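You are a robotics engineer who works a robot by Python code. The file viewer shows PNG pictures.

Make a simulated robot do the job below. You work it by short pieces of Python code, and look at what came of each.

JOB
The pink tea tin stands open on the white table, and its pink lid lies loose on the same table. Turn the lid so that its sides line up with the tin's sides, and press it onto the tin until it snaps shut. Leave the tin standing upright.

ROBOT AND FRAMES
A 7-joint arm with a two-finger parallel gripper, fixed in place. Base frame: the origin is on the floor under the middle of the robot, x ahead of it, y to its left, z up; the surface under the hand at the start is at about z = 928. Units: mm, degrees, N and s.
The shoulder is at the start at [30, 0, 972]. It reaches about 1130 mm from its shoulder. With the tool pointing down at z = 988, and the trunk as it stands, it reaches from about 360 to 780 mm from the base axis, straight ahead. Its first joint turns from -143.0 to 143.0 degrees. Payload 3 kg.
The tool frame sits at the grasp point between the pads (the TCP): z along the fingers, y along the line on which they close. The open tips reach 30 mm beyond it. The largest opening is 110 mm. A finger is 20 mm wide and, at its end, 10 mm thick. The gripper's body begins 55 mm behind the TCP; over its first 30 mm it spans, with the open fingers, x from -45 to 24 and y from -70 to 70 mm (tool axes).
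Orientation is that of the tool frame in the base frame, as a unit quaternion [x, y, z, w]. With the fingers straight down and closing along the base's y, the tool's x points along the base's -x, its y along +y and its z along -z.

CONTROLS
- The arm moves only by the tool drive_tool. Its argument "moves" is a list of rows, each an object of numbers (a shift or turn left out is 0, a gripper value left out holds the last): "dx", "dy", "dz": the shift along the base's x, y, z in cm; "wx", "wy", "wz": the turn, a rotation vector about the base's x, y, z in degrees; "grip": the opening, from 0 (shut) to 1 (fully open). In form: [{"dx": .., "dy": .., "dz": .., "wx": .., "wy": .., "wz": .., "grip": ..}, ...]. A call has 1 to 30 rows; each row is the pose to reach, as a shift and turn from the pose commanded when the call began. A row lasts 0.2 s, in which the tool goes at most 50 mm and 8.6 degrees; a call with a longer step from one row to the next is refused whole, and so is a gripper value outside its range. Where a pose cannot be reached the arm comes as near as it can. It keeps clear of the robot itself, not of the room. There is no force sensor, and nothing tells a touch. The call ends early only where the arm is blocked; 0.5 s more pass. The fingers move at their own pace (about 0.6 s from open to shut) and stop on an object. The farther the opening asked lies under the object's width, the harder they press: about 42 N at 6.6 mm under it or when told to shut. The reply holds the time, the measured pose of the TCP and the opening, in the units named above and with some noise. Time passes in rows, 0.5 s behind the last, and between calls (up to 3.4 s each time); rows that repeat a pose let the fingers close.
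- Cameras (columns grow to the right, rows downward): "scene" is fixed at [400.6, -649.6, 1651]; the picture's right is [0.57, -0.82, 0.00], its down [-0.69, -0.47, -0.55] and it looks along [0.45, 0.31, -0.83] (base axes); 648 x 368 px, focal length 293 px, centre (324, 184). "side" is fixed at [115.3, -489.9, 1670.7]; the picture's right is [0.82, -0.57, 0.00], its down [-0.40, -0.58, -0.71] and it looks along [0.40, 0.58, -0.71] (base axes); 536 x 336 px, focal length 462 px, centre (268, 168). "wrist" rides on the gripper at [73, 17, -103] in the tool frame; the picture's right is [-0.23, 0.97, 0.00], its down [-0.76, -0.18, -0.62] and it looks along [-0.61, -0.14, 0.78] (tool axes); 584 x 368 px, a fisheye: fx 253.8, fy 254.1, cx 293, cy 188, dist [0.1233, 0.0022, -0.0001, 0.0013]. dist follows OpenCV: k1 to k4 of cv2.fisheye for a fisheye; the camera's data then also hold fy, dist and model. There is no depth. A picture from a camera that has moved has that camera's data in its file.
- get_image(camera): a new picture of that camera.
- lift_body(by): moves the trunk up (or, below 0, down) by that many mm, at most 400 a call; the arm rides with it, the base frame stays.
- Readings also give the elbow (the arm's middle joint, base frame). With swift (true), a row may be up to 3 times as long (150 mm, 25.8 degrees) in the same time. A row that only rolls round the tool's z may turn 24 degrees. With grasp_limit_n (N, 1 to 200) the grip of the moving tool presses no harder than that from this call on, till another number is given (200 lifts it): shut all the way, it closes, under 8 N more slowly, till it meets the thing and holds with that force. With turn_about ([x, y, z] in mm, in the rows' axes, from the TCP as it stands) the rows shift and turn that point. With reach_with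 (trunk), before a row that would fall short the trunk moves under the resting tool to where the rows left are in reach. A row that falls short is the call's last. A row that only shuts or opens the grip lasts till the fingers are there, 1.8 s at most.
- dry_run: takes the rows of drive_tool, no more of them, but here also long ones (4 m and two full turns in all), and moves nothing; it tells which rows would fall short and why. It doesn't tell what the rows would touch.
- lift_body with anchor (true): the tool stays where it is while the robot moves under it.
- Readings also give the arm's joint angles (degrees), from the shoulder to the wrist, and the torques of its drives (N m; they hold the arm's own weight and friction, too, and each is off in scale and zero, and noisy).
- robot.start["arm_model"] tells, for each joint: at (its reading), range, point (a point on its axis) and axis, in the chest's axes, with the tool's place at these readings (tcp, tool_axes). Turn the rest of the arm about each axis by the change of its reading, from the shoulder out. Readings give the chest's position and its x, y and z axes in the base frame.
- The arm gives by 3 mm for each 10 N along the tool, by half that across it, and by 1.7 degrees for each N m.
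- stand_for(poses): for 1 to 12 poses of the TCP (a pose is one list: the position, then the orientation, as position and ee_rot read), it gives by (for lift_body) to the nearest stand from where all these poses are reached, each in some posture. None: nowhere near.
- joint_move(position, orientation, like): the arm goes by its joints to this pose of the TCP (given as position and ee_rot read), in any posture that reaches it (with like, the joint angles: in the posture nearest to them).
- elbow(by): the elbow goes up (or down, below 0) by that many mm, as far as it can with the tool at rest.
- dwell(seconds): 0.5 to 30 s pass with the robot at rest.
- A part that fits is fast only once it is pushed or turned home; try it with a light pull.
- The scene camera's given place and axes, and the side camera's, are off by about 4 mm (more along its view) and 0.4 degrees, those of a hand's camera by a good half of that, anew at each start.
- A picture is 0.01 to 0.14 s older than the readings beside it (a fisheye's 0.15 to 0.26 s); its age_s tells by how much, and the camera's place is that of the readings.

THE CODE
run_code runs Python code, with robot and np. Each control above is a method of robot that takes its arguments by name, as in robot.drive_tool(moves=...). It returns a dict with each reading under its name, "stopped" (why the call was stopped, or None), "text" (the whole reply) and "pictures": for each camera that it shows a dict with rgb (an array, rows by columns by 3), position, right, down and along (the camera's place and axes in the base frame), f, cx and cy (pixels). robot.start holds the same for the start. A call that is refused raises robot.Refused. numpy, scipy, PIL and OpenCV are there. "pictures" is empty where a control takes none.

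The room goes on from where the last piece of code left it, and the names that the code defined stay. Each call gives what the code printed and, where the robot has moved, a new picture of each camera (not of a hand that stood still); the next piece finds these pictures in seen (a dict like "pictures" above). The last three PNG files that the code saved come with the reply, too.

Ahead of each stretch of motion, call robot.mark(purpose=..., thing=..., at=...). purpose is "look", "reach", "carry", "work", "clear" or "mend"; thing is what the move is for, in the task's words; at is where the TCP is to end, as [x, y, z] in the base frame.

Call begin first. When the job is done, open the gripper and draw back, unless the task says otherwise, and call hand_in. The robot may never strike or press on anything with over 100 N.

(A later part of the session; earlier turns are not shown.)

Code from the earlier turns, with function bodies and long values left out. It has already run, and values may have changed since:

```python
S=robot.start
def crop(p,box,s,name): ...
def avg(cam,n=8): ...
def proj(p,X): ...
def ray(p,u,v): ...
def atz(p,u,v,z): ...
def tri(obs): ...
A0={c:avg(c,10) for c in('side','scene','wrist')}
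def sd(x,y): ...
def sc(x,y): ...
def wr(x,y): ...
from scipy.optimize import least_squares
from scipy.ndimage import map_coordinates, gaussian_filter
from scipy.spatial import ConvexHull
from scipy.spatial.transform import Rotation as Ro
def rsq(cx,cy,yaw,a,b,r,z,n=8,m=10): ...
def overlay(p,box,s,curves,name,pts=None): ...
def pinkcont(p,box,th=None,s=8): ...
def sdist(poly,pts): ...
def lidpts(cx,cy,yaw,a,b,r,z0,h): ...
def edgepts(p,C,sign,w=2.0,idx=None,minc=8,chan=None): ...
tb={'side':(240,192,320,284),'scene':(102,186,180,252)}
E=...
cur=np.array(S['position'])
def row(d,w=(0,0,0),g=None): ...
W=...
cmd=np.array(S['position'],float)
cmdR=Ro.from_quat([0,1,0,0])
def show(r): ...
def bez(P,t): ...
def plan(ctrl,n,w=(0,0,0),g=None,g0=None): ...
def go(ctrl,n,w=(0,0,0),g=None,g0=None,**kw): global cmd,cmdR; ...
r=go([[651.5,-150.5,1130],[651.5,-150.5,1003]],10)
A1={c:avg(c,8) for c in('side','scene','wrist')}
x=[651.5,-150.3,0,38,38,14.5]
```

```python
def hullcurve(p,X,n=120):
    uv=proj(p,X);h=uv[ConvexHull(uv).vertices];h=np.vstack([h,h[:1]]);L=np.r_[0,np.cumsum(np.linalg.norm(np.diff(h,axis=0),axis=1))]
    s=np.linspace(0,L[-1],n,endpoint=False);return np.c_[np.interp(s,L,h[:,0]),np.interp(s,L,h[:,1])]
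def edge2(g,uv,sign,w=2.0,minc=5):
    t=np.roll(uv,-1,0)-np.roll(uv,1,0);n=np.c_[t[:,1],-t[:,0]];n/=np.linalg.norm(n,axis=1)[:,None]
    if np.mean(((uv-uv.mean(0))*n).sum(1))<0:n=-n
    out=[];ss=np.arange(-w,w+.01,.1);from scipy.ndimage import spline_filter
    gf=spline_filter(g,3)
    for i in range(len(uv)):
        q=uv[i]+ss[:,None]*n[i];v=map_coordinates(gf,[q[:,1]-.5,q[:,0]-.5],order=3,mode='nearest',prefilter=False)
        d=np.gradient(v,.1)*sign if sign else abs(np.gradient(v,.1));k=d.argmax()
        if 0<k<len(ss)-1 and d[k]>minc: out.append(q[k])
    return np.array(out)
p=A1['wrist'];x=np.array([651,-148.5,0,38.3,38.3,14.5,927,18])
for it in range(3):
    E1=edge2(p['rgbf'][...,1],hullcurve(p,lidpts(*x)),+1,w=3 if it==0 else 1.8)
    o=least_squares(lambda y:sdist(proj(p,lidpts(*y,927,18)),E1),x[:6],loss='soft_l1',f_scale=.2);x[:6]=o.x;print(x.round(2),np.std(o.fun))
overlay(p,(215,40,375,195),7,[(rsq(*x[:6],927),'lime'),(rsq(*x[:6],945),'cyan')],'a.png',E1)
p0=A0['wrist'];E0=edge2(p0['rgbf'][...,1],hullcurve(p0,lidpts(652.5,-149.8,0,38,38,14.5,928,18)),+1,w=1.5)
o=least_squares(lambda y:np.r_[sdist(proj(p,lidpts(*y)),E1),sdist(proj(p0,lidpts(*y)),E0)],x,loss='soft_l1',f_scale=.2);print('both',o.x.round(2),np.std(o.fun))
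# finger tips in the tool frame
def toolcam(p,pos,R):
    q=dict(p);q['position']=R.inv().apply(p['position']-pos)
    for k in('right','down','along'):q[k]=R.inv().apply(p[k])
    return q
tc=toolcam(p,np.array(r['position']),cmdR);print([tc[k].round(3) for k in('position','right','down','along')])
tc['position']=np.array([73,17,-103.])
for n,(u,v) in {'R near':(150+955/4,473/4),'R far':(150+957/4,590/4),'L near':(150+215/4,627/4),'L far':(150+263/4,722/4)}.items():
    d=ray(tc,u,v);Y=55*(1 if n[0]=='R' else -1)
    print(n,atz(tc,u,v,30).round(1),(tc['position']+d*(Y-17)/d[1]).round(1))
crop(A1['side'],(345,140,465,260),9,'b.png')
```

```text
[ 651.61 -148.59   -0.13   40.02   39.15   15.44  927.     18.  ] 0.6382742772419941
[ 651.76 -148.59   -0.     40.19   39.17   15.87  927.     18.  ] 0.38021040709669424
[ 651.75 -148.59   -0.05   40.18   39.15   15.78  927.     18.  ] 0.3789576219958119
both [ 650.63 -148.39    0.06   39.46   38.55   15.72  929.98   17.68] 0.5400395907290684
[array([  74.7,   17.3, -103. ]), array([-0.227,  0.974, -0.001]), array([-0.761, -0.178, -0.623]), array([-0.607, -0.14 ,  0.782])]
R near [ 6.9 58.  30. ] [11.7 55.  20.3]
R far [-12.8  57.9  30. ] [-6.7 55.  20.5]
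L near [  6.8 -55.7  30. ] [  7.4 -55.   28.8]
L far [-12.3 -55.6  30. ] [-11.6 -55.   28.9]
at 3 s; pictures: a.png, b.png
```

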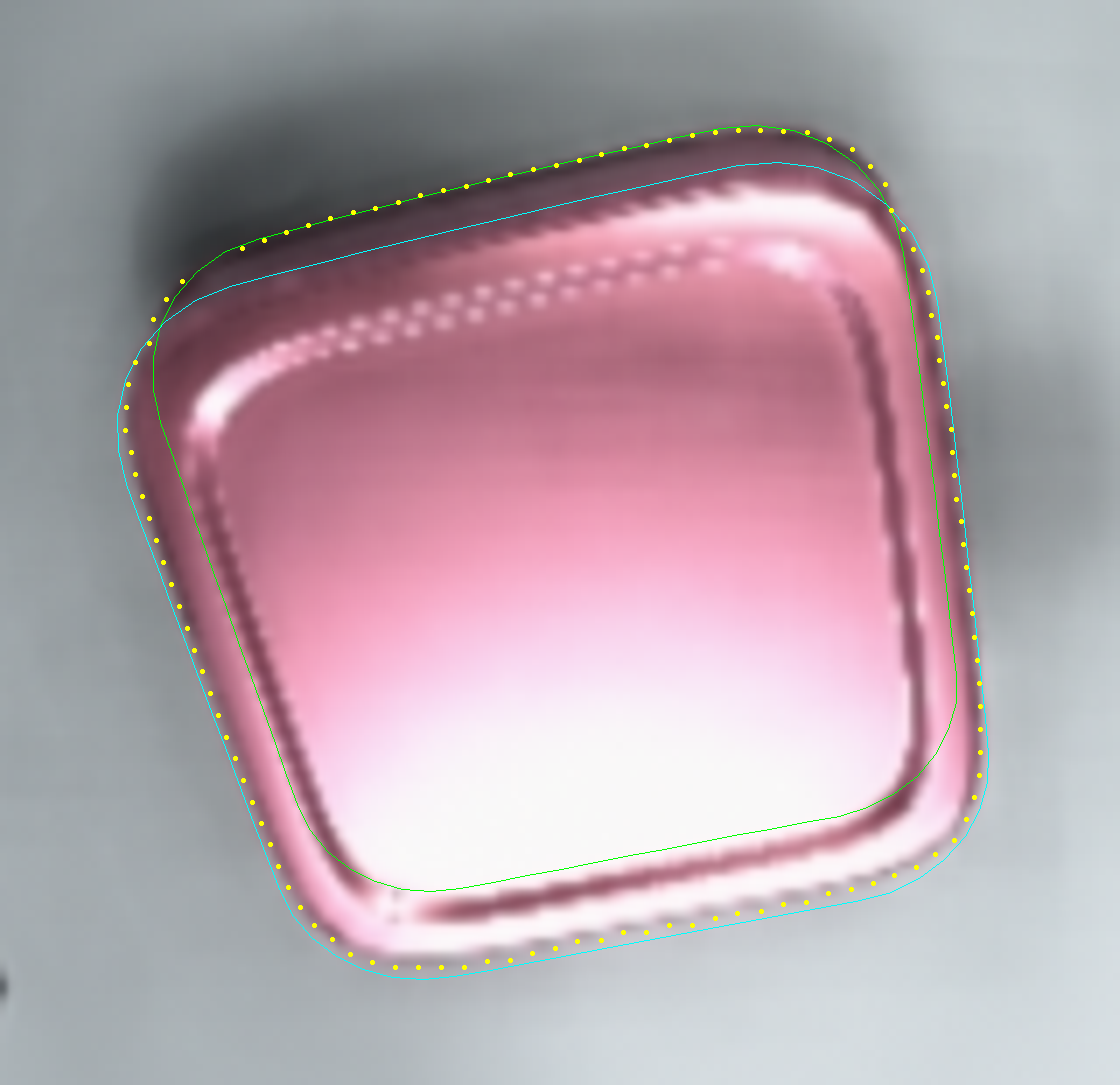

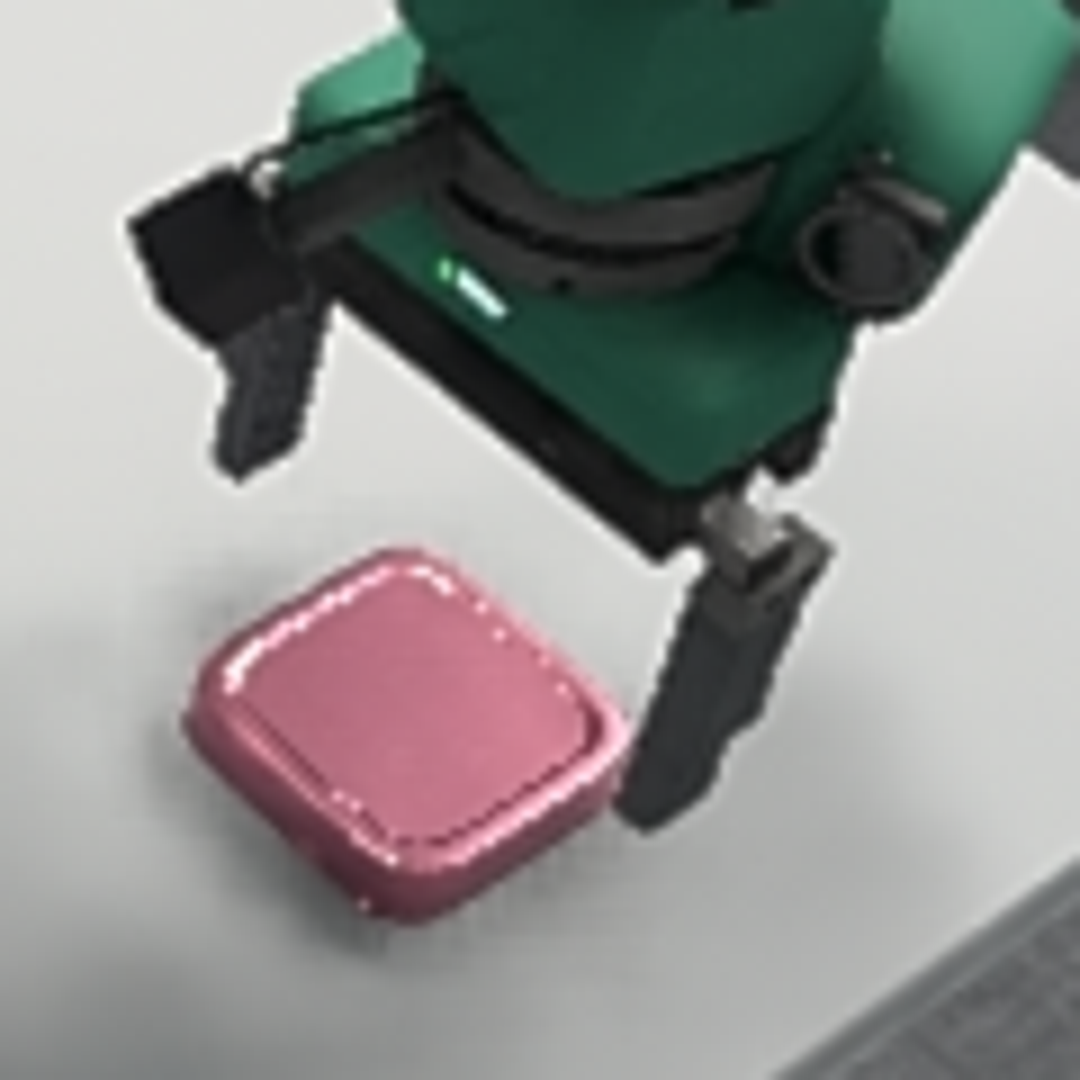

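```python
robot.mark(purpose='reach',thing='pink lid',at=[651.5,-149.2,961])
tgt=np.array([651.5,-149.2,960.0])
rows=plan([tgt],5,g=0.86,g0=1.0)
rows+=[row(tgt-cmd,g=0.86),row(tgt-cmd,g=0.0)]
r=robot.drive_tool(moves=rows);cmd=tgt;show(r)
A2={c:avg(c,8) for c in('side','scene','wrist')}
print(A2['wrist']['position'])
crop(A2['side'],(345,160,455,260),9,'a.png')
crop(A2['wrist'],(150,40,470,280),4,'b.png')
crop(A2['scene'],(195,140,275,210),11,'c.png')
```

```text
{'stopped': None, 'time_s': 5.7, 'position': [651.5, -148.9, 962.4], 'ee_rot': [-0.001, 1.0, 0.002, -0.001], 'opening': 80.9, 'joint angles': [9.7, 17.4, 3.3, 15.9, -4.3, 21.4, -13.0], 'joint torques': [-2.32, -15.38, -5.82, -1.62, -0.42, 0.27, -0.3], 'chest position': [1.3, -1.1, 1055.1]}
[ 577.5 -133.3 1065.5]
at 6 s; pictures: scene, wrist, side, a.png, b.png, c.png
```

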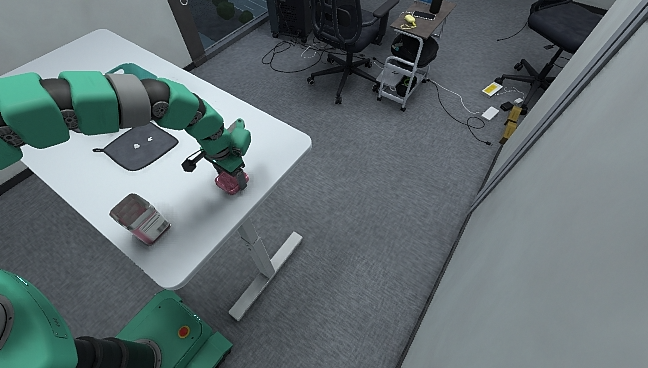

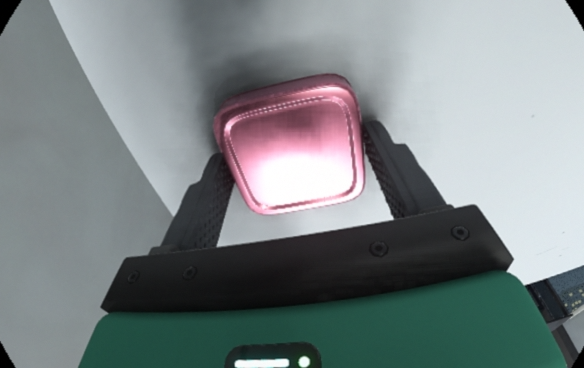

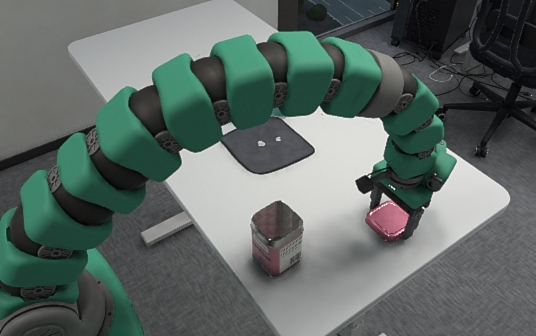

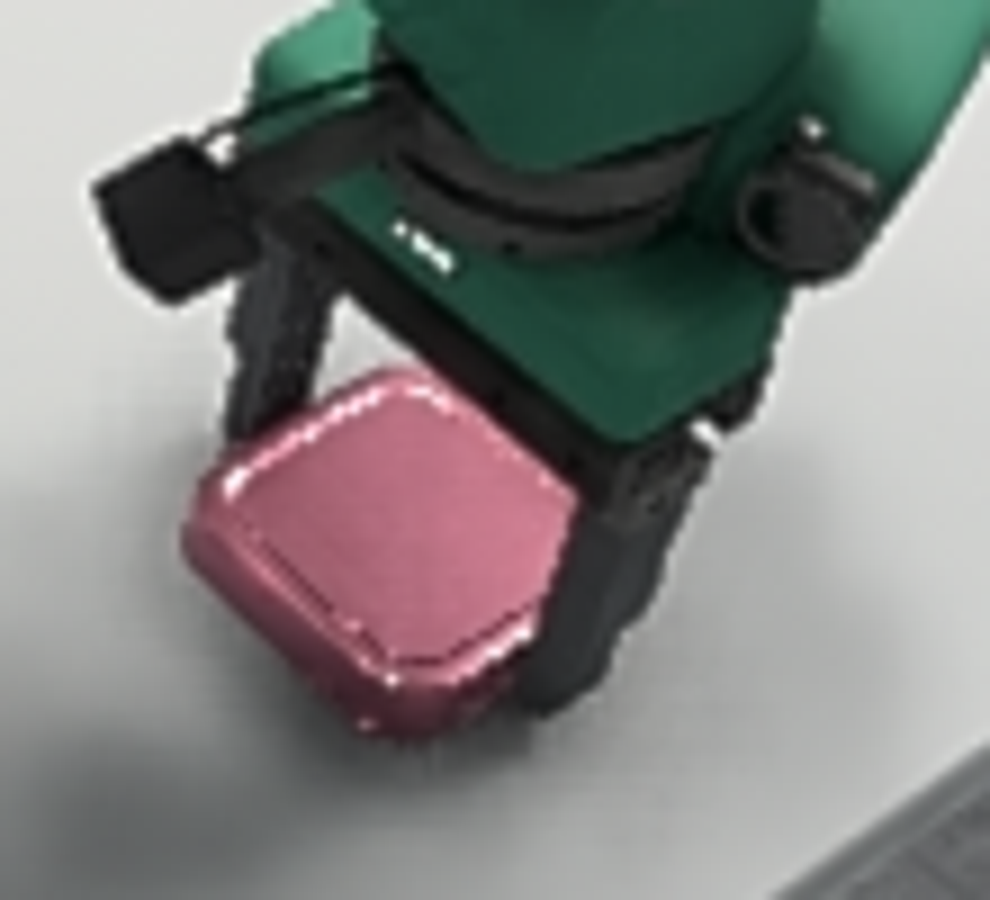

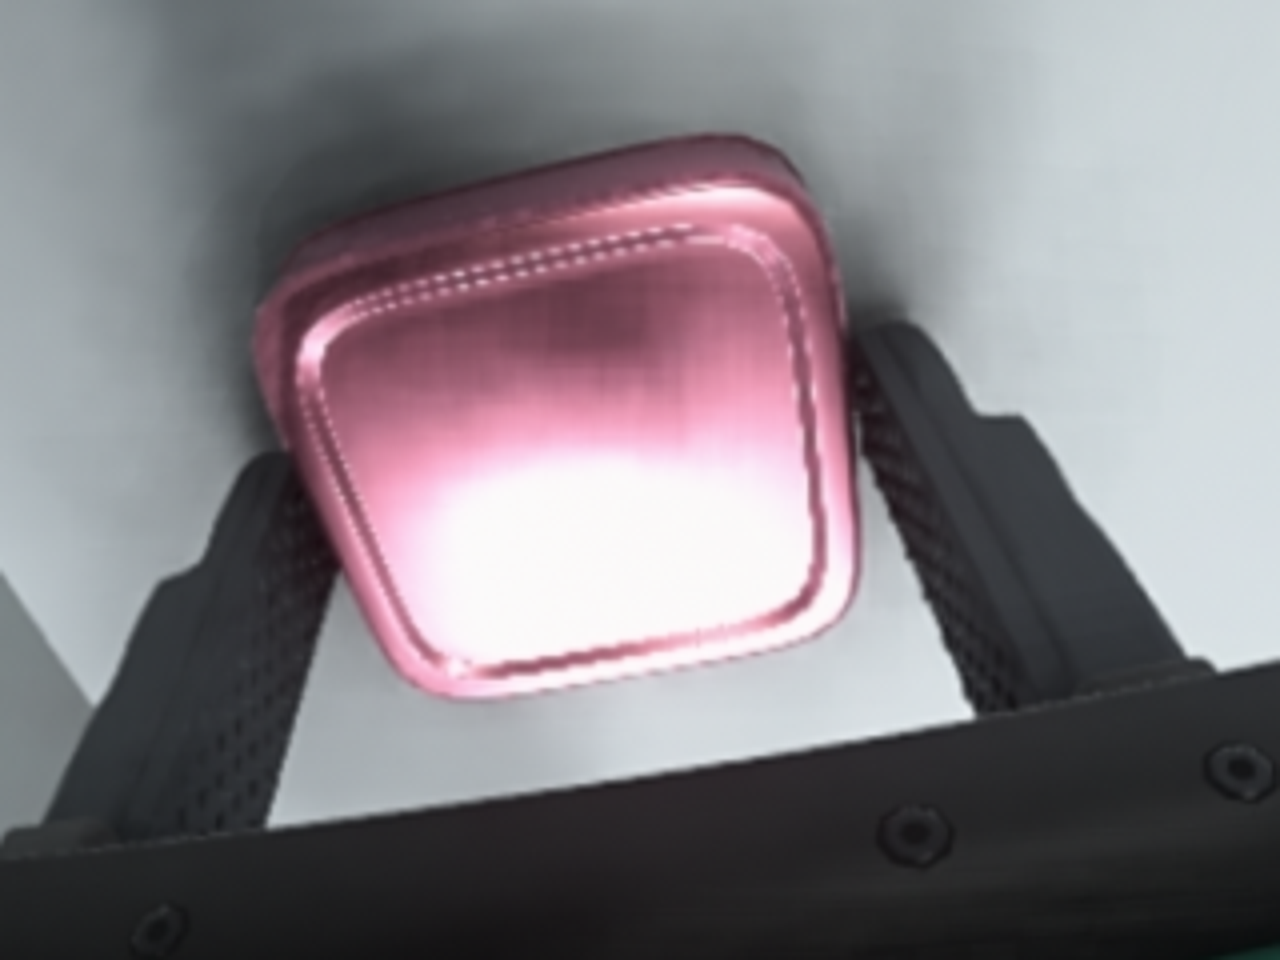

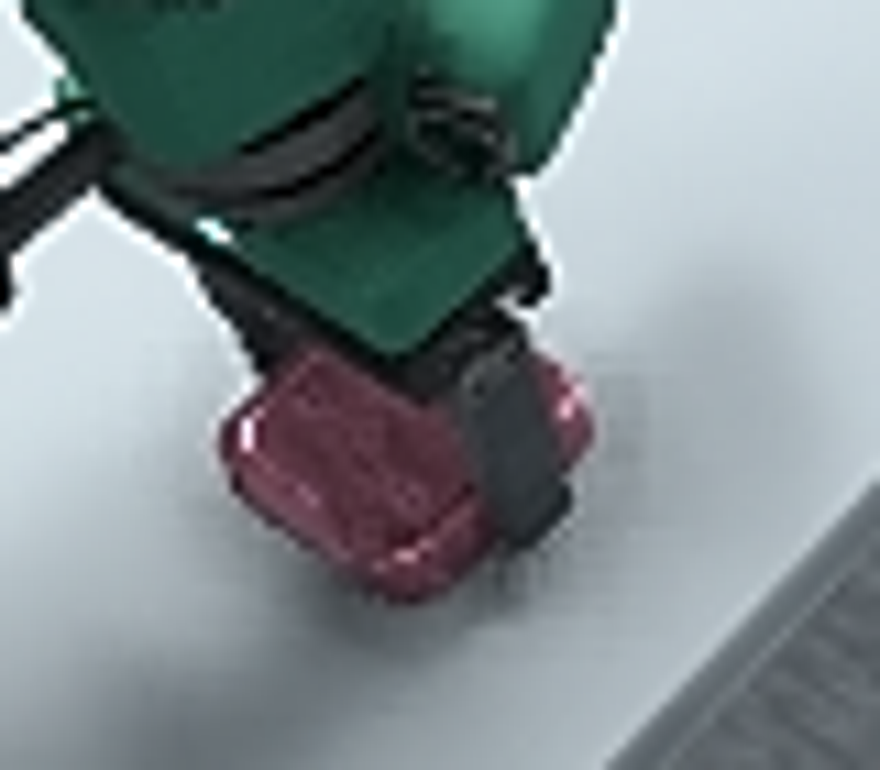

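```python
ctrl=[[651.5,-149.2,1130],[540,-119,1175],[415.5,-86,1145]]
rows=plan(ctrl,14,w=(0,0,3))
print(np.array([[q['dx'],q['dy'],q['dz']] for q in rows])*10+cmd)
print(robot.dry_run(moves=rows)['text'])
robot.mark(purpose='carry',thing='pink lid',at=[415.5,-86,1075])
r=go(ctrl,14,w=(0,0,3))
A3={c:avg(c,8) for c in('side','scene','wrist')};r3=r
print(A3['wrist']['position'])
crop(A3['side'],(225,120,345,290),6,'a.png')
crop(A3['wrist'],(150,0,470,240),4,'b.png')
crop(A3['scene'],(60,130,190,255),8,'c.png')
```

```text
[[ 651.46268098 -149.18989292  965.35338025]
 [ 650.94177242 -149.048853    980.3314677 ]
 [ 648.81786893 -148.47407859 1003.23877224]
 [ 643.36272332 -146.99894322 1032.11577188]
 [ 632.34361355 -144.02252994 1064.37167758]
 [ 613.55226884 -138.95431214 1096.28815643]
 [ 586.3415692  -131.62946014 1123.18056109]
 [ 553.12603747 -122.70893956 1141.50008275]
 [ 518.16674364 -113.344386   1150.95251424]
 [ 485.19985794 -104.53715041 1153.63099268]
 [ 456.7972354   -96.96884191 1152.19703645]
 [ 434.76404944  -91.11117057 1149.05762806]
 [ 420.54790452  -87.3383505  1146.17680032]
 [ 415.5         -86.         1145.        ]]
every row is in reach
{'stopped': None, 'time_s': 8.9, 'position': [414.2, -85.0, 1146.9], 'ee_rot': [-0.027, 1.0, -0.001, 0.002], 'opening': 80.9, 'joint angles': [10.7, 1.4, 2.4, 27.5, -5.3, 21.9, -12.0], 'joint torques': [-2.31, -9.14, -5.3, -2.16, -0.46, 0.04, -0.33], 'chest position': [1.0, -1.1, 1055.1]}
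cmd [ 415.5  -86.  1145. ] rot err [-0.11 -0.23  0.09]
[ 340.6  -73.1 1249.1]
at 9 s; pictures: scene, wrist, side, a.png, b.png, c.png
```

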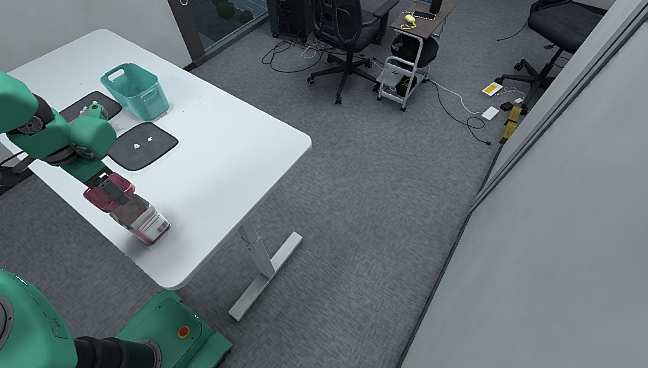

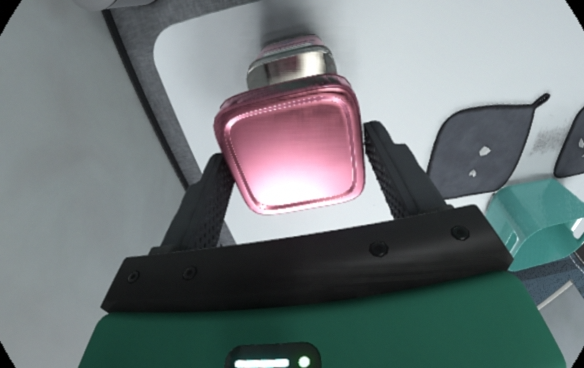

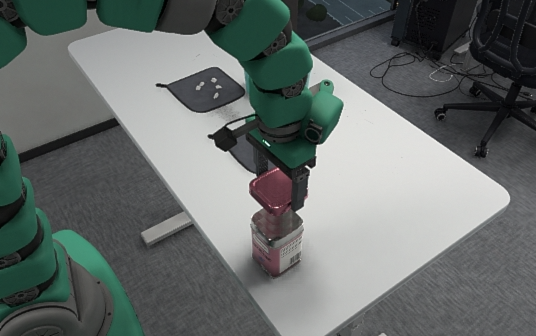

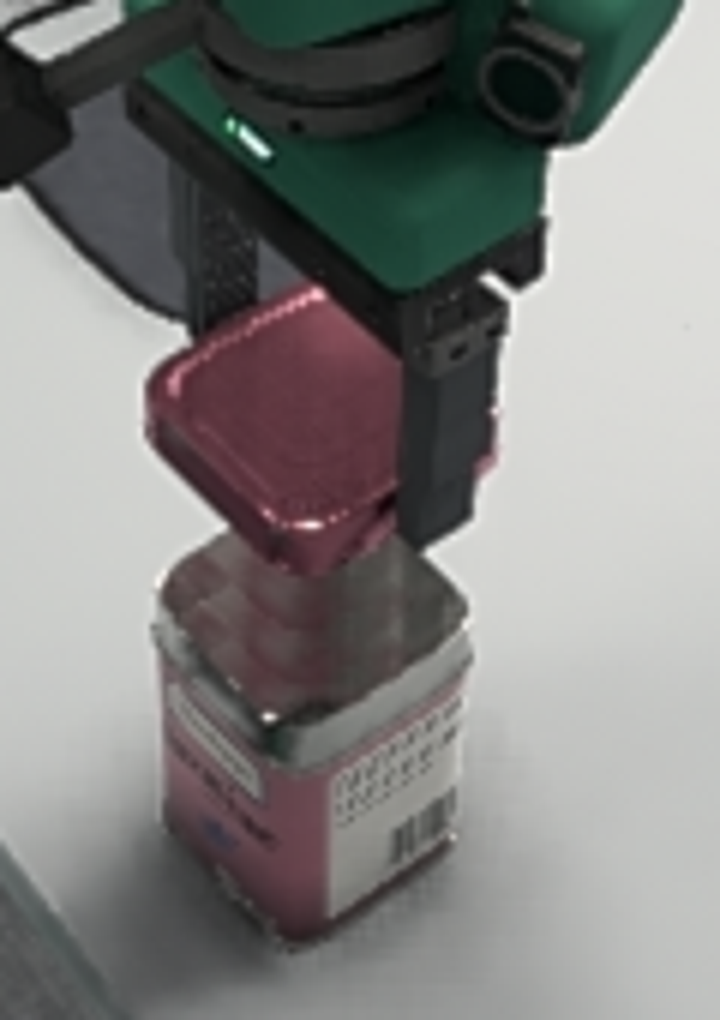

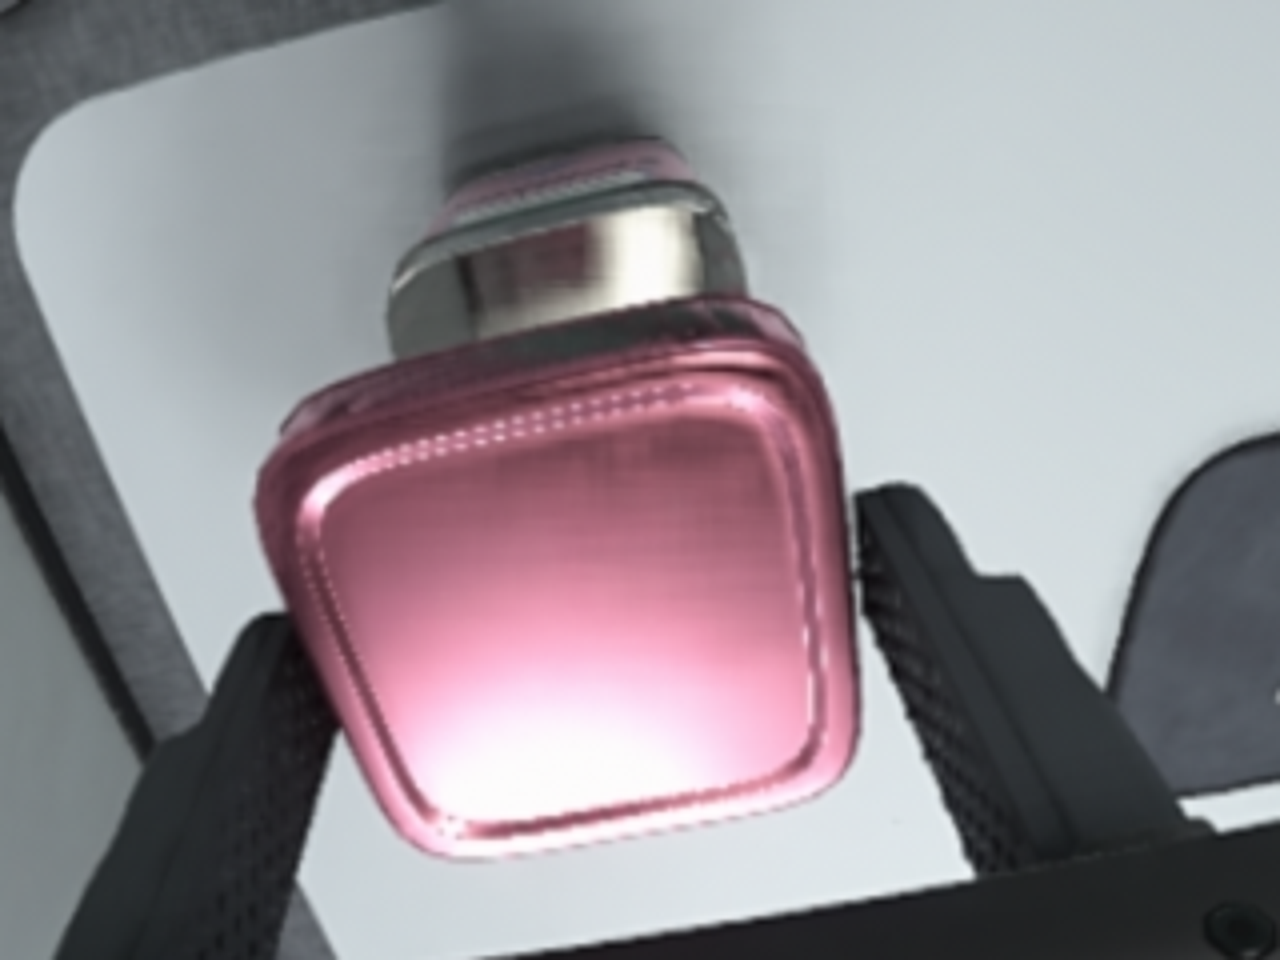

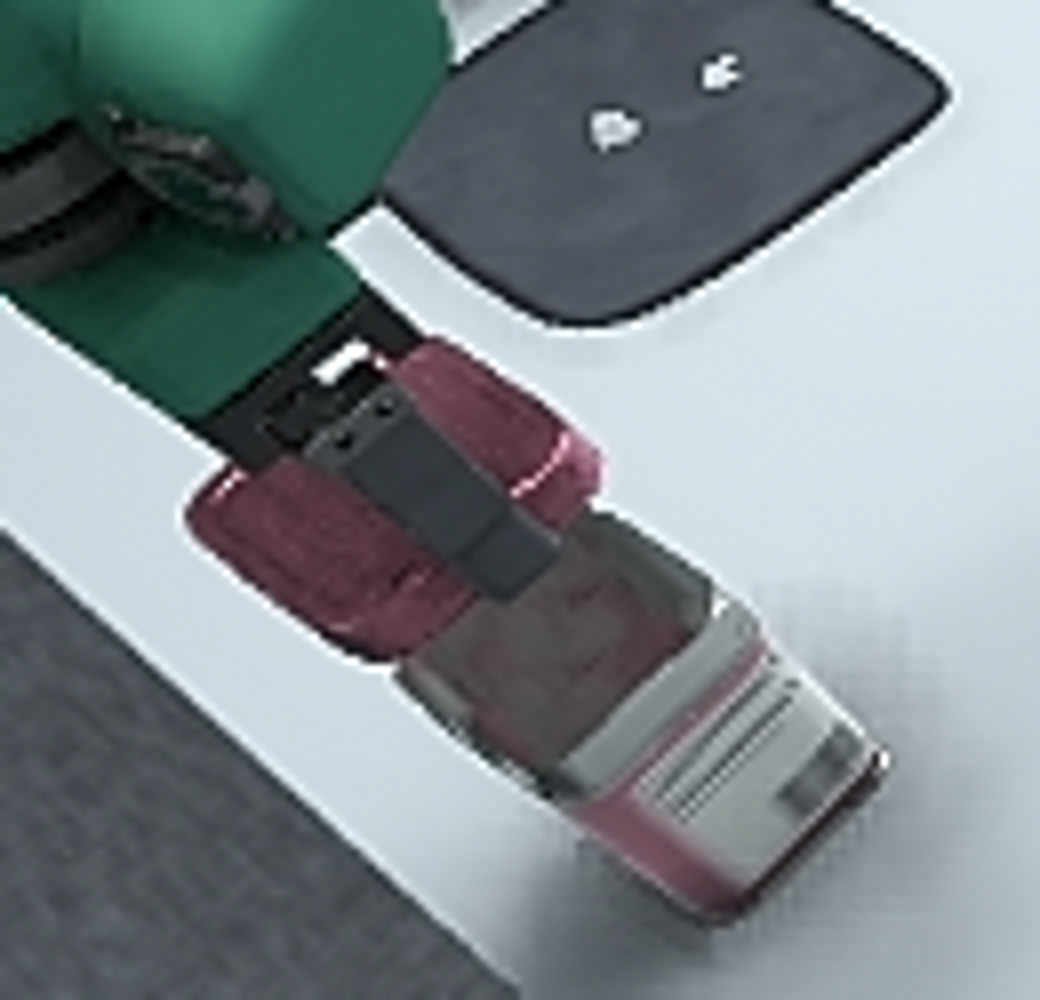

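```python
p=A3['wrist']
print([p[k] for k in('right','down','along')])
crop(p,(235,22,350,105),11,'a.png')
# lid in hand
x=np.array([416,-86,3,39.5,39.5,15.5,1112,18])
for it in range(3):
    E3=edge2(p['rgbf'][...,1],hullcurve(p,lidpts(*x),160),0,w=3.5 if it==0 else 1.8)
    o=least_squares(lambda y:sdist(proj(p,lidpts(*y,1112,18)),E3),x[:6],loss='soft_l1',f_scale=.2);x[:6]=o.x;print(x.round(2),np.std(o.fun))
overlay(p,(205,20,380,225),6,[(rsq(*x[:6],1112),'lime'),(rsq(*x[:6],1130),'cyan'),(rsq(415.5,-86,3,36.5,36.5,13,1043),'yellow'),(rsq(415.5,-86,3,39,39,15,1026),'blue'),(rsq(415.5,-86,3,38,38,15,928),'red')],'b.png',E3)
```

```text
[array([ 0.1756,  0.9844, -0.0016]), array([ 0.7687, -0.1361,  0.6249]), array([ 0.615 , -0.1111, -0.7807])]
[ 415.36  -85.56    3.01   38.77   38.67   15.01 1112.     18.  ] 0.7122436501302498
[ 415.36  -85.6     3.07   38.78   38.64   14.91 1112.     18.  ] 0.4949914454441125
[ 415.36  -85.61    3.07   38.78   38.65   14.98 1112.     18.  ] 0.4951787591928526
at 9 s; pictures: a.png, b.png
```

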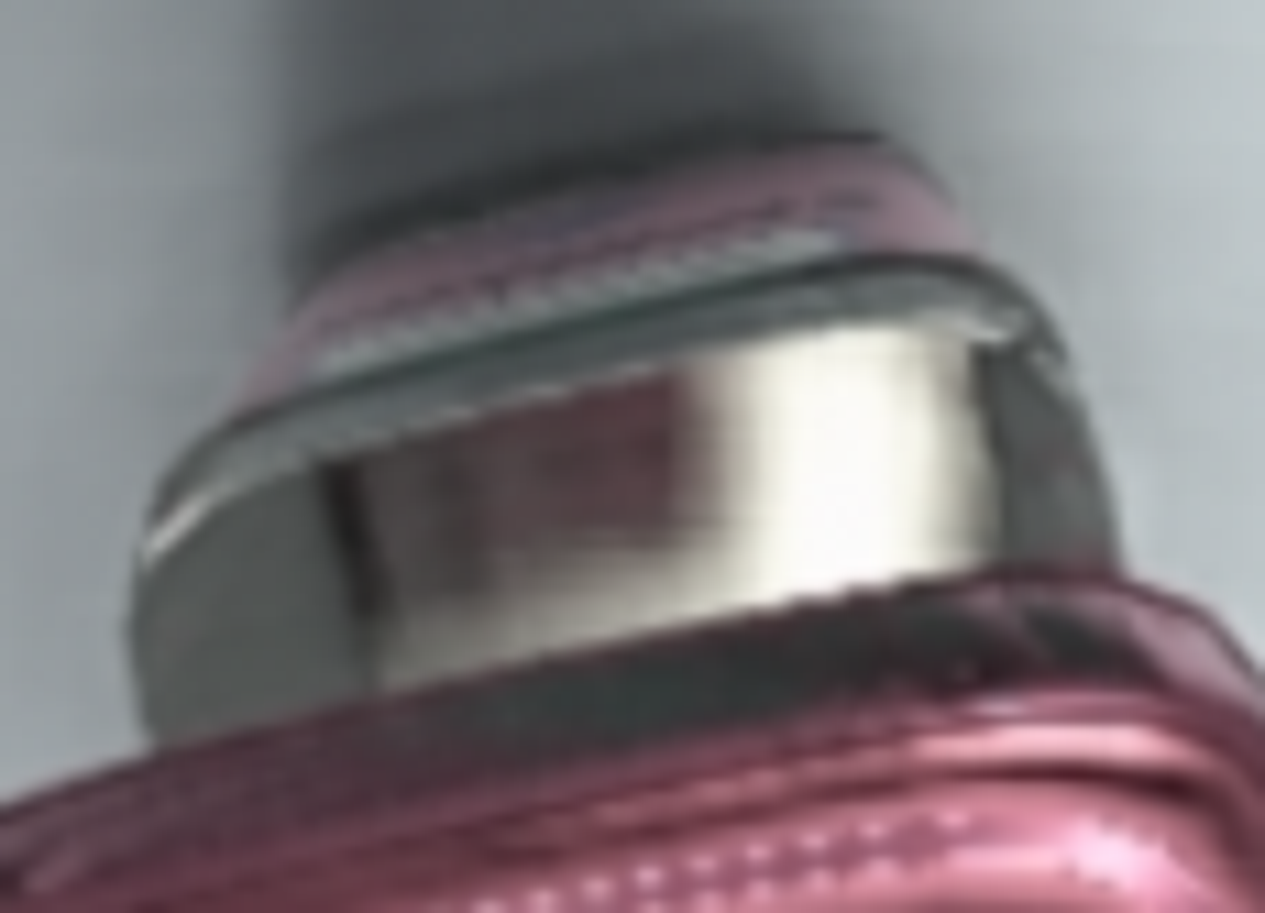

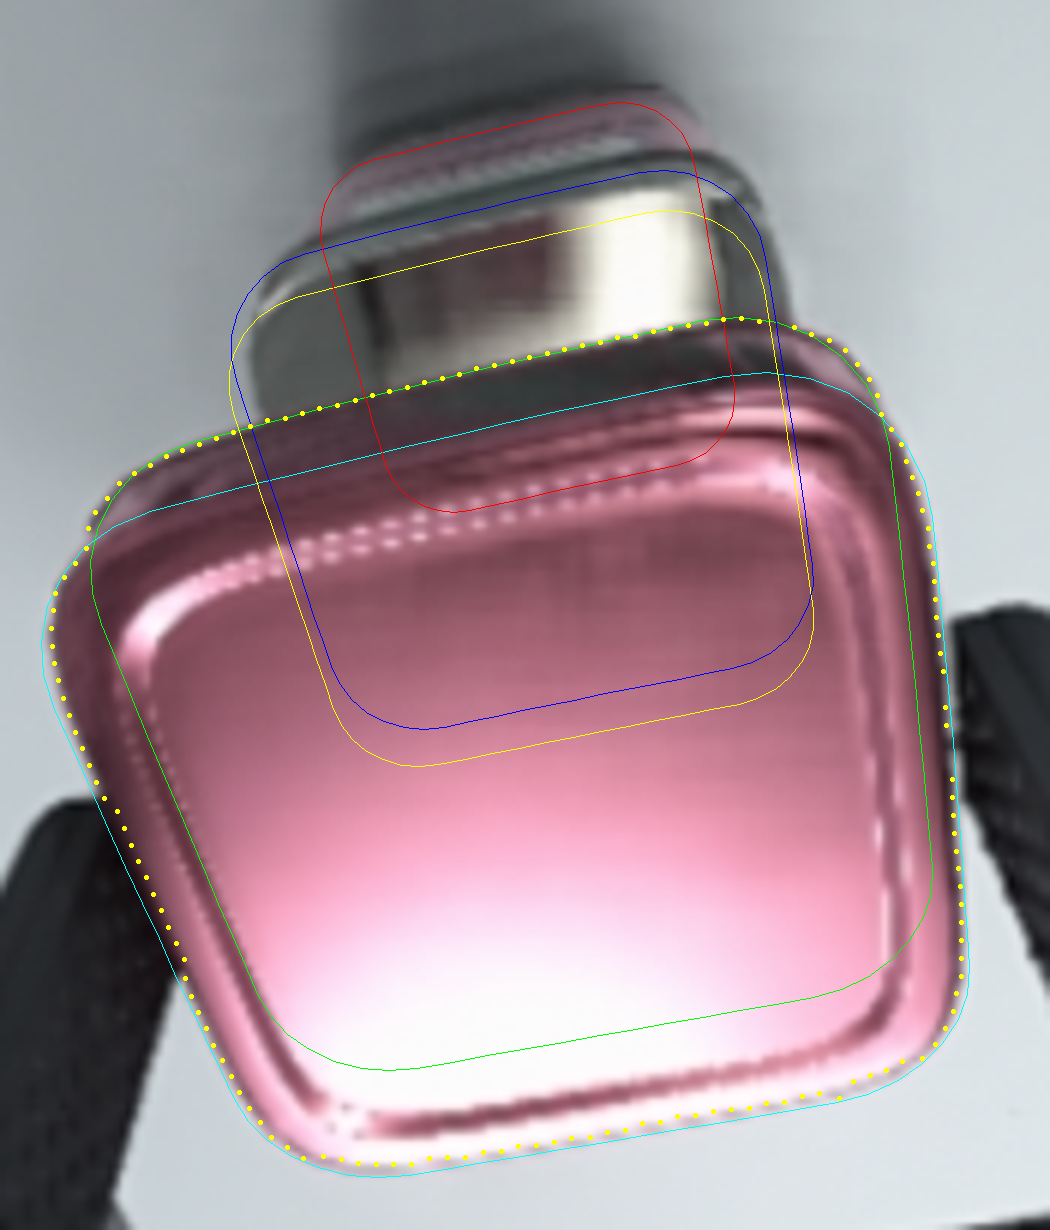

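```python
def snap(g,pts,sign,w=1.5,n_per=6):
    pts=np.array(pts,float);out=[];ss=np.arange(-w,w+.01,.05)
    for a,b in zip(pts[:-1],pts[1:]):
        t=(b-a)/np.linalg.norm(b-a);n=np.array([t[1],-t[0]])
        for s in (np.arange(n_per)+.5)/n_per:
            q=a+(b-a)*s+ss[:,None]*n;v=map_coordinates(g,[q[:,1]-.5,q[:,0]-.5],order=3,mode='nearest')
            d=np.gradient(v)*sign if sign else abs(np.gradient(v));k=d.argmax()
            if 0<k<len(ss)-1:out.append(q[k])
    return np.array(out)
p=A3['wrist'];g=p['rgbf'].mean(-1);T=lambda L:np.array(L)/11+[235,22]
inner=np.vstack([snap(g,T([(330,460),(480,410),(650,360)]),0),snap(g,T([(720,345),(850,322),(920,318)]),0)])
silL=snap(g,T([(150,735),(132,650),(135,580)]),0);silR=snap(g,T([(1075,400),(1100,480),(1120,560)]),0)
bead=snap(g,T([(330,375),(600,300),(830,250)]),0)
print('inner',np.array([atz(p,*q,1043)[:2] for q in inner]).round(1))
print('L',np.array([atz(p,*q,1043)[:2] for q in silL]).round(1))
print('R',np.array([atz(p,*q,1043)[:2] for q in silR]).round(1))
for z in(1037,1040,1043,1046):
  for r_ in (13,):
    def f(y):
        top=rsq(y[0],y[1],y[2],y[3],y[3],r_,z);inn=rsq(y[0],y[1],y[2],y[3]-.6,y[3]-.6,r_-.6,z)
        return np.r_[sdist(proj(p,inn),inner),sdist(proj(p,top),np.vstack([silL,silR]))]
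    o=least_squares(f,[413,-83,3,36.5],loss='soft_l1',f_scale=.2);print(z,o.x.round(2),np.std(o.fun).round(2))
y=o.x
overlay(p,(235,22,350,105),11,[(rsq(y[0],y[1],y[2],y[3],y[3],13,z),'lime')],'a.png',np.vstack([inner,silL,silR,bead]))
# fixed cameras: lid outline
LX=[415.4,-85.6,3,38.7,38.7,15]
overlay(A3['side'],(240,160,320,240),13,[(rsq(*LX,1112),'lime'),(rsq(*LX,1130),'cyan'),(rsq(413,-83,3,36.5,36.5,13,1043),'yellow')],'b.png')
overlay(A3['scene'],(75,165,165,240),12,[(rsq(*LX,1112),'lime'),(rsq(*LX,1130),'cyan'),(rsq(413,-83,3,36.5,36.5,13,1043),'yellow')],'c.png')
```

```text
inner [[ 377.6 -101.2]
 [ 377.2  -99.4]
 [ 377.1  -97.5]
 [ 376.8  -95.6]
 [ 376.8  -93.8]
 [ 376.7  -91.9]
 [ 376.4  -90. ]
 [ 376.4  -87.9]
 [ 376.3  -85.8]
 [ 376.2  -83.8]
 [ 376.2  -81.7]
 [ 375.9  -79.6]
 [ 374.8  -73. ]
 [ 375.   -71.5]
 [ 375.   -70. ]
 [ 374.8  -68.4]
 [ 374.9  -66.9]
 [ 374.9  -65.4]
 [ 375.   -64.3]
 [ 375.2  -63.5]
 [ 375.3  -62.7]
 [ 375.4  -61.9]
 [ 375.5  -61.1]
 [ 375.7  -60.3]]
L [[ 394.1 -120.3]
 [ 393.  -120.2]
 [ 391.9 -120.1]
 [ 390.8 -120.1]
 [ 389.7 -120. ]
 [ 388.6 -119.8]
 [ 387.6 -119.6]
 [ 386.7 -119.5]
 [ 385.9 -119.2]
 [ 385.1 -118.8]
 [ 384.3 -118.6]
 [ 383.5 -118.3]]
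R [[382.7 -49. ]
 [383.7 -49. ]
 [384.7 -48.9]
 [385.7 -48.6]
 [386.7 -48.4]
 [387.7 -48.3]
 [388.7 -48. ]
 [389.6 -47.8]
 [390.6 -47.7]
 [391.6 -47.6]
 [392.6 -47.6]
 [393.7 -47.6]]
1037 [413.63 -82.9    3.66  37.  ] 0.39
1040 [412.61 -82.77   3.64  36.5 ] 0.38
1043 [411.59 -82.65   3.63  36.  ] 0.37
1046 [410.58 -82.54   3.57  35.5 ] 0.37
at 9 s; pictures: a.png, b.png, c.png
```

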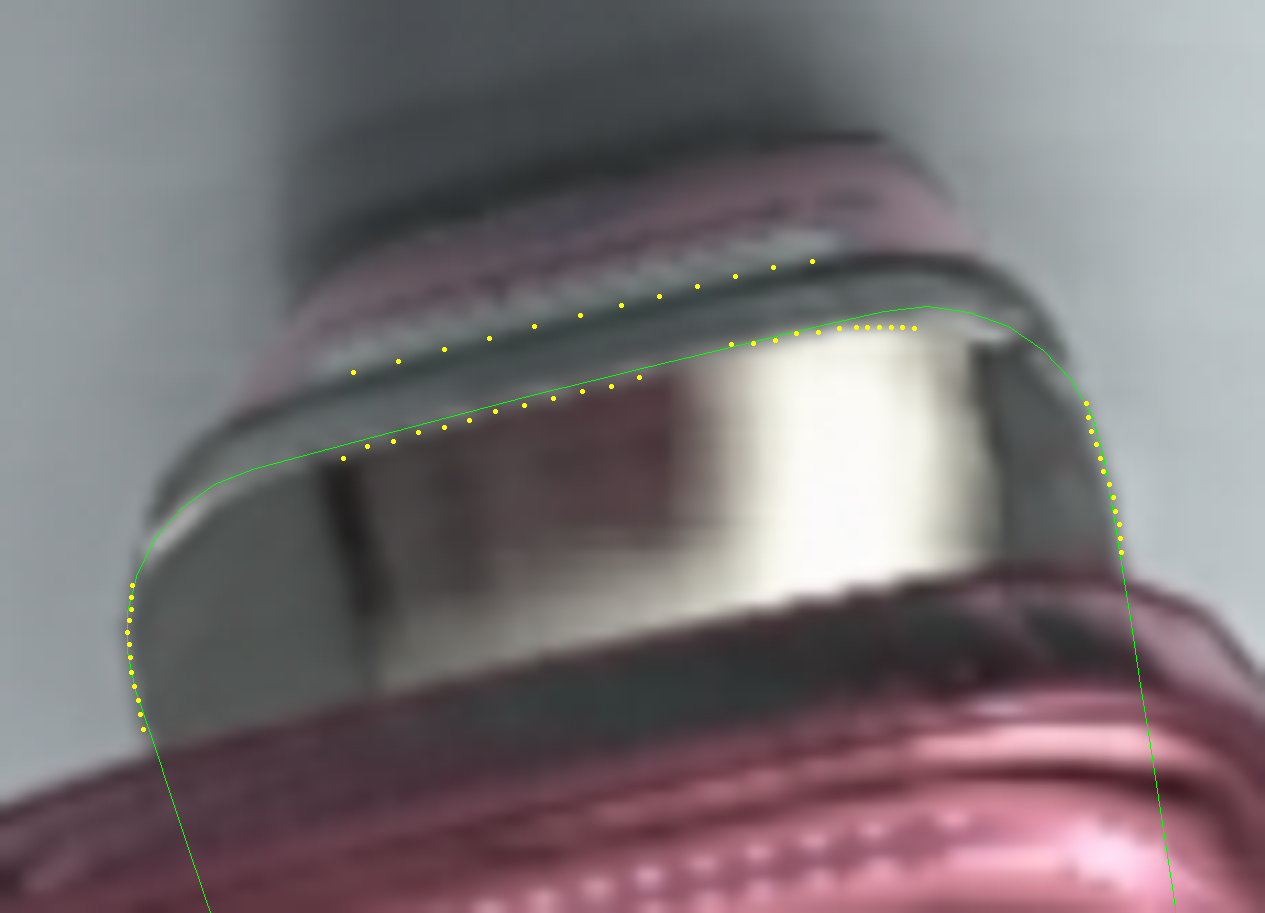

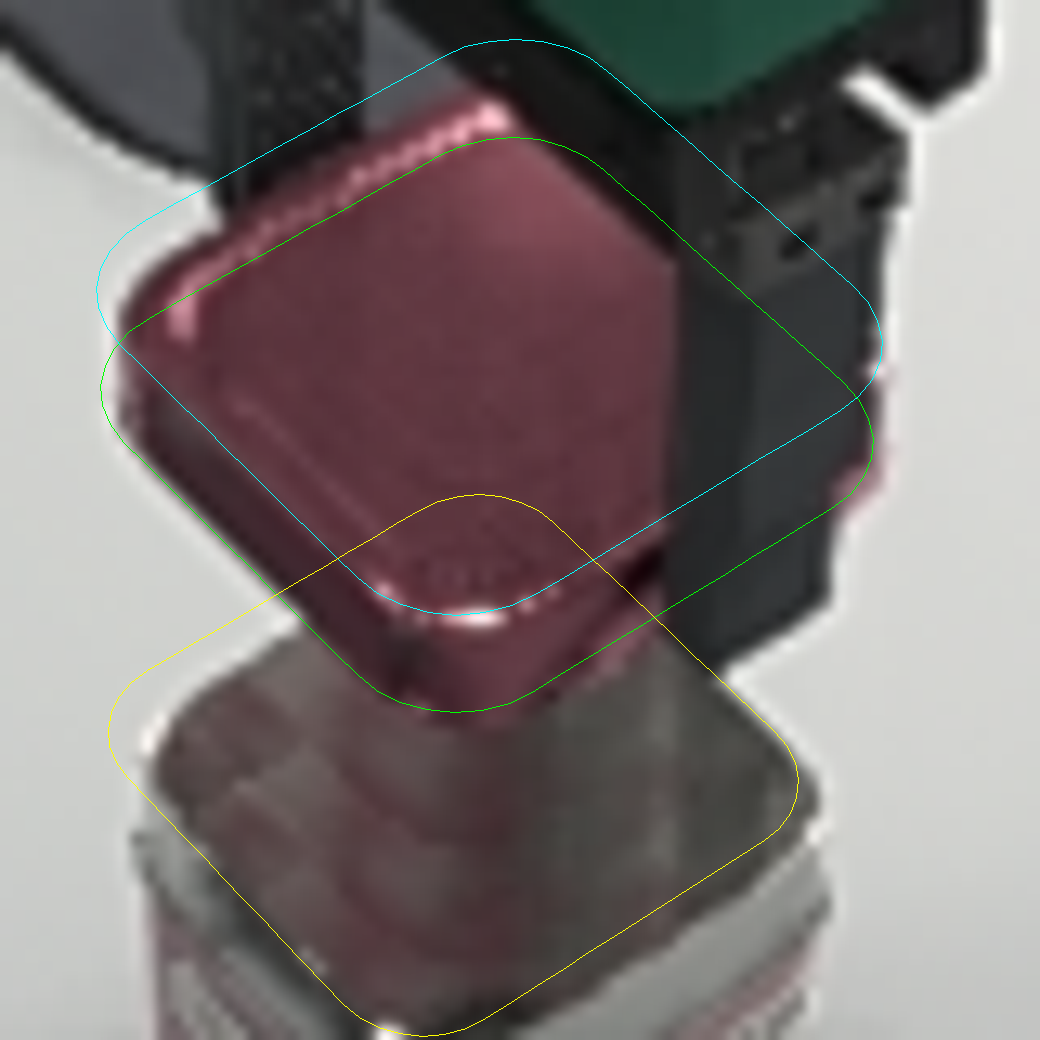

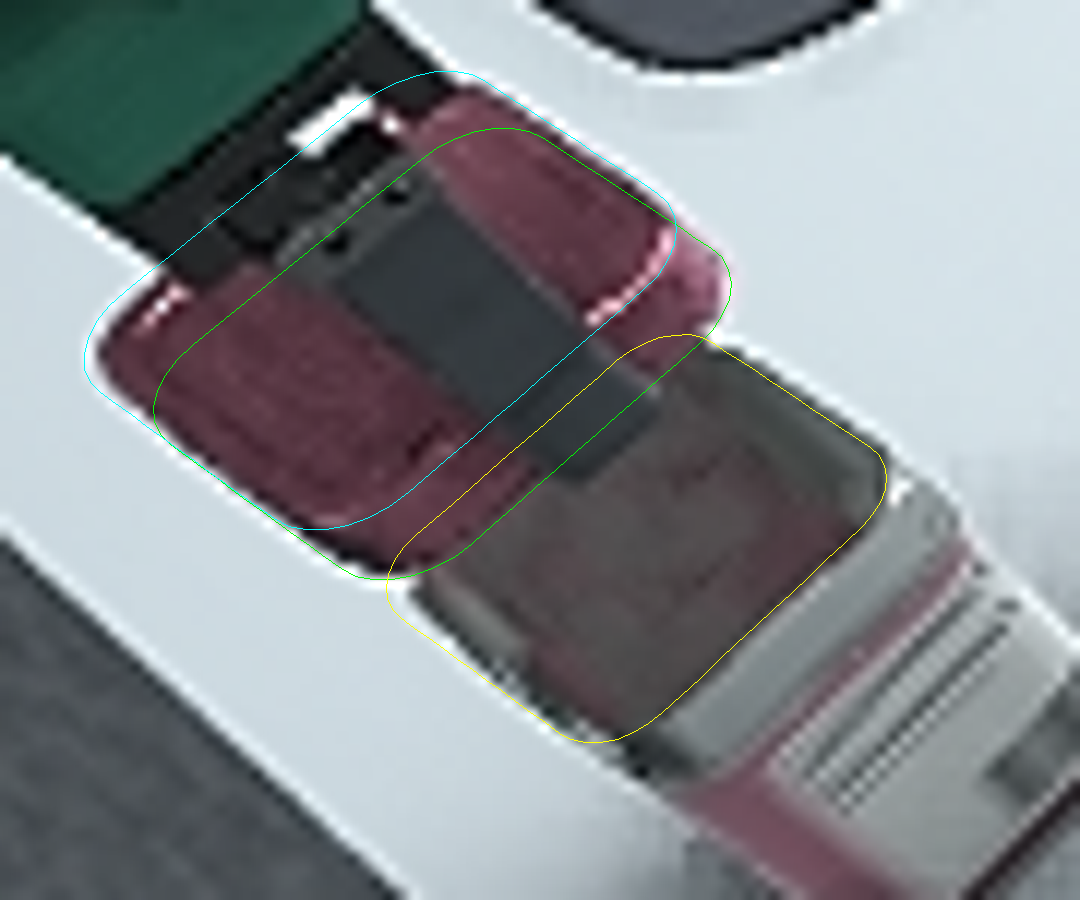

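```python
ps=A3['side'];gs=ps['rgbf'].mean(-1);Ts=lambda L:np.array(L)/13+[240,160]
pc=A3['scene'];gc=pc['rgbf'].mean(-1);Tc=lambda L:np.array(L)/12+[75,165]
def chroma(p): f=p['rgbf'];return f[...,0]-f[...,1]
Ls=np.vstack([snap(gs,Ts([(205,235),(160,265),(125,305),(118,350),(122,415),(150,470),(290,605)]),0,n_per=4),
 snap(chroma(ps),Ts([(340,660),(410,712),(470,724),(530,712),(640,655)]),0,n_per=3),
 snap(chroma(ps),Ts([(370,150),(450,100)]),0,n_per=3),
 snap(gs,Ts([(888,400),(886,470),(850,515)]),0,n_per=3)])
Lc=np.vstack([snap(gc,Tc([(150,285),(110,320),(95,355),(120,395),(320,545),(375,570)]),0,n_per=5),snap(gc,Tc([(500,95),(640,185),(700,235)]),0,n_per=5),
 snap(chroma(pc),Tc([(440,560),(530,485)]),0,n_per=3),snap(chroma(pc),Tc([(645,385),(700,335)]),0,n_per=3)])
for nm,pp,L in(('side',ps,Ls),('scene',pc,Lc)):
    o=least_squares(lambda y:sdist(proj(pp,lidpts(y[0],y[1],3.05,y[2],y[2],15,1112,18)),L),[415,-86,38.7],loss='soft_l1',f_scale=.2);print(nm,'lid',o.x.round(2),np.std(o.fun).round(2))
    y=o.x
    o=least_squares(lambda y:sdist(proj(pp,rsq(y[0],y[1],3.4,y[2],y[2],14,1043)),E[nm]),[415,-86,36],loss='soft_l1',f_scale=.2);print(nm,'tin',o.x.round(2),np.std(o.fun).round(2), 'rel',(o.x-y)[:2].round(2))
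    t=o.x
    overlay(pp,(240,160,320,250) if nm=='side' else (75,165,165,240),12,[(rsq(y[0],y[1],3.05,y[2],y[2],15,1112),'lime'),(rsq(y[0],y[1],3.05,y[2],y[2],15,1127),'cyan'),(rsq(t[0],t[1],3.4,t[2],t[2],14,1043),'yellow')],nm+'.png',L)
    print('ray slope',(np.array([415,-86,1043])-pp['position'])[:2]/(pp['position'][2]-1043))
```

```text
side lid [414.44 -89.62  37.75] 0.2
side tin [413.78 -88.9   35.51] 0.35 rel [-0.66  0.72]
ray slope [0.47745738 0.64346025]
scene lid [415.56 -85.69  37.95] 0.29
scene tin [415.02 -85.31  35.94] 0.4 rel [-0.54  0.38]
ray slope [0.02368421 0.92697368]
at 9 s; pictures: side.png, scene.png
```

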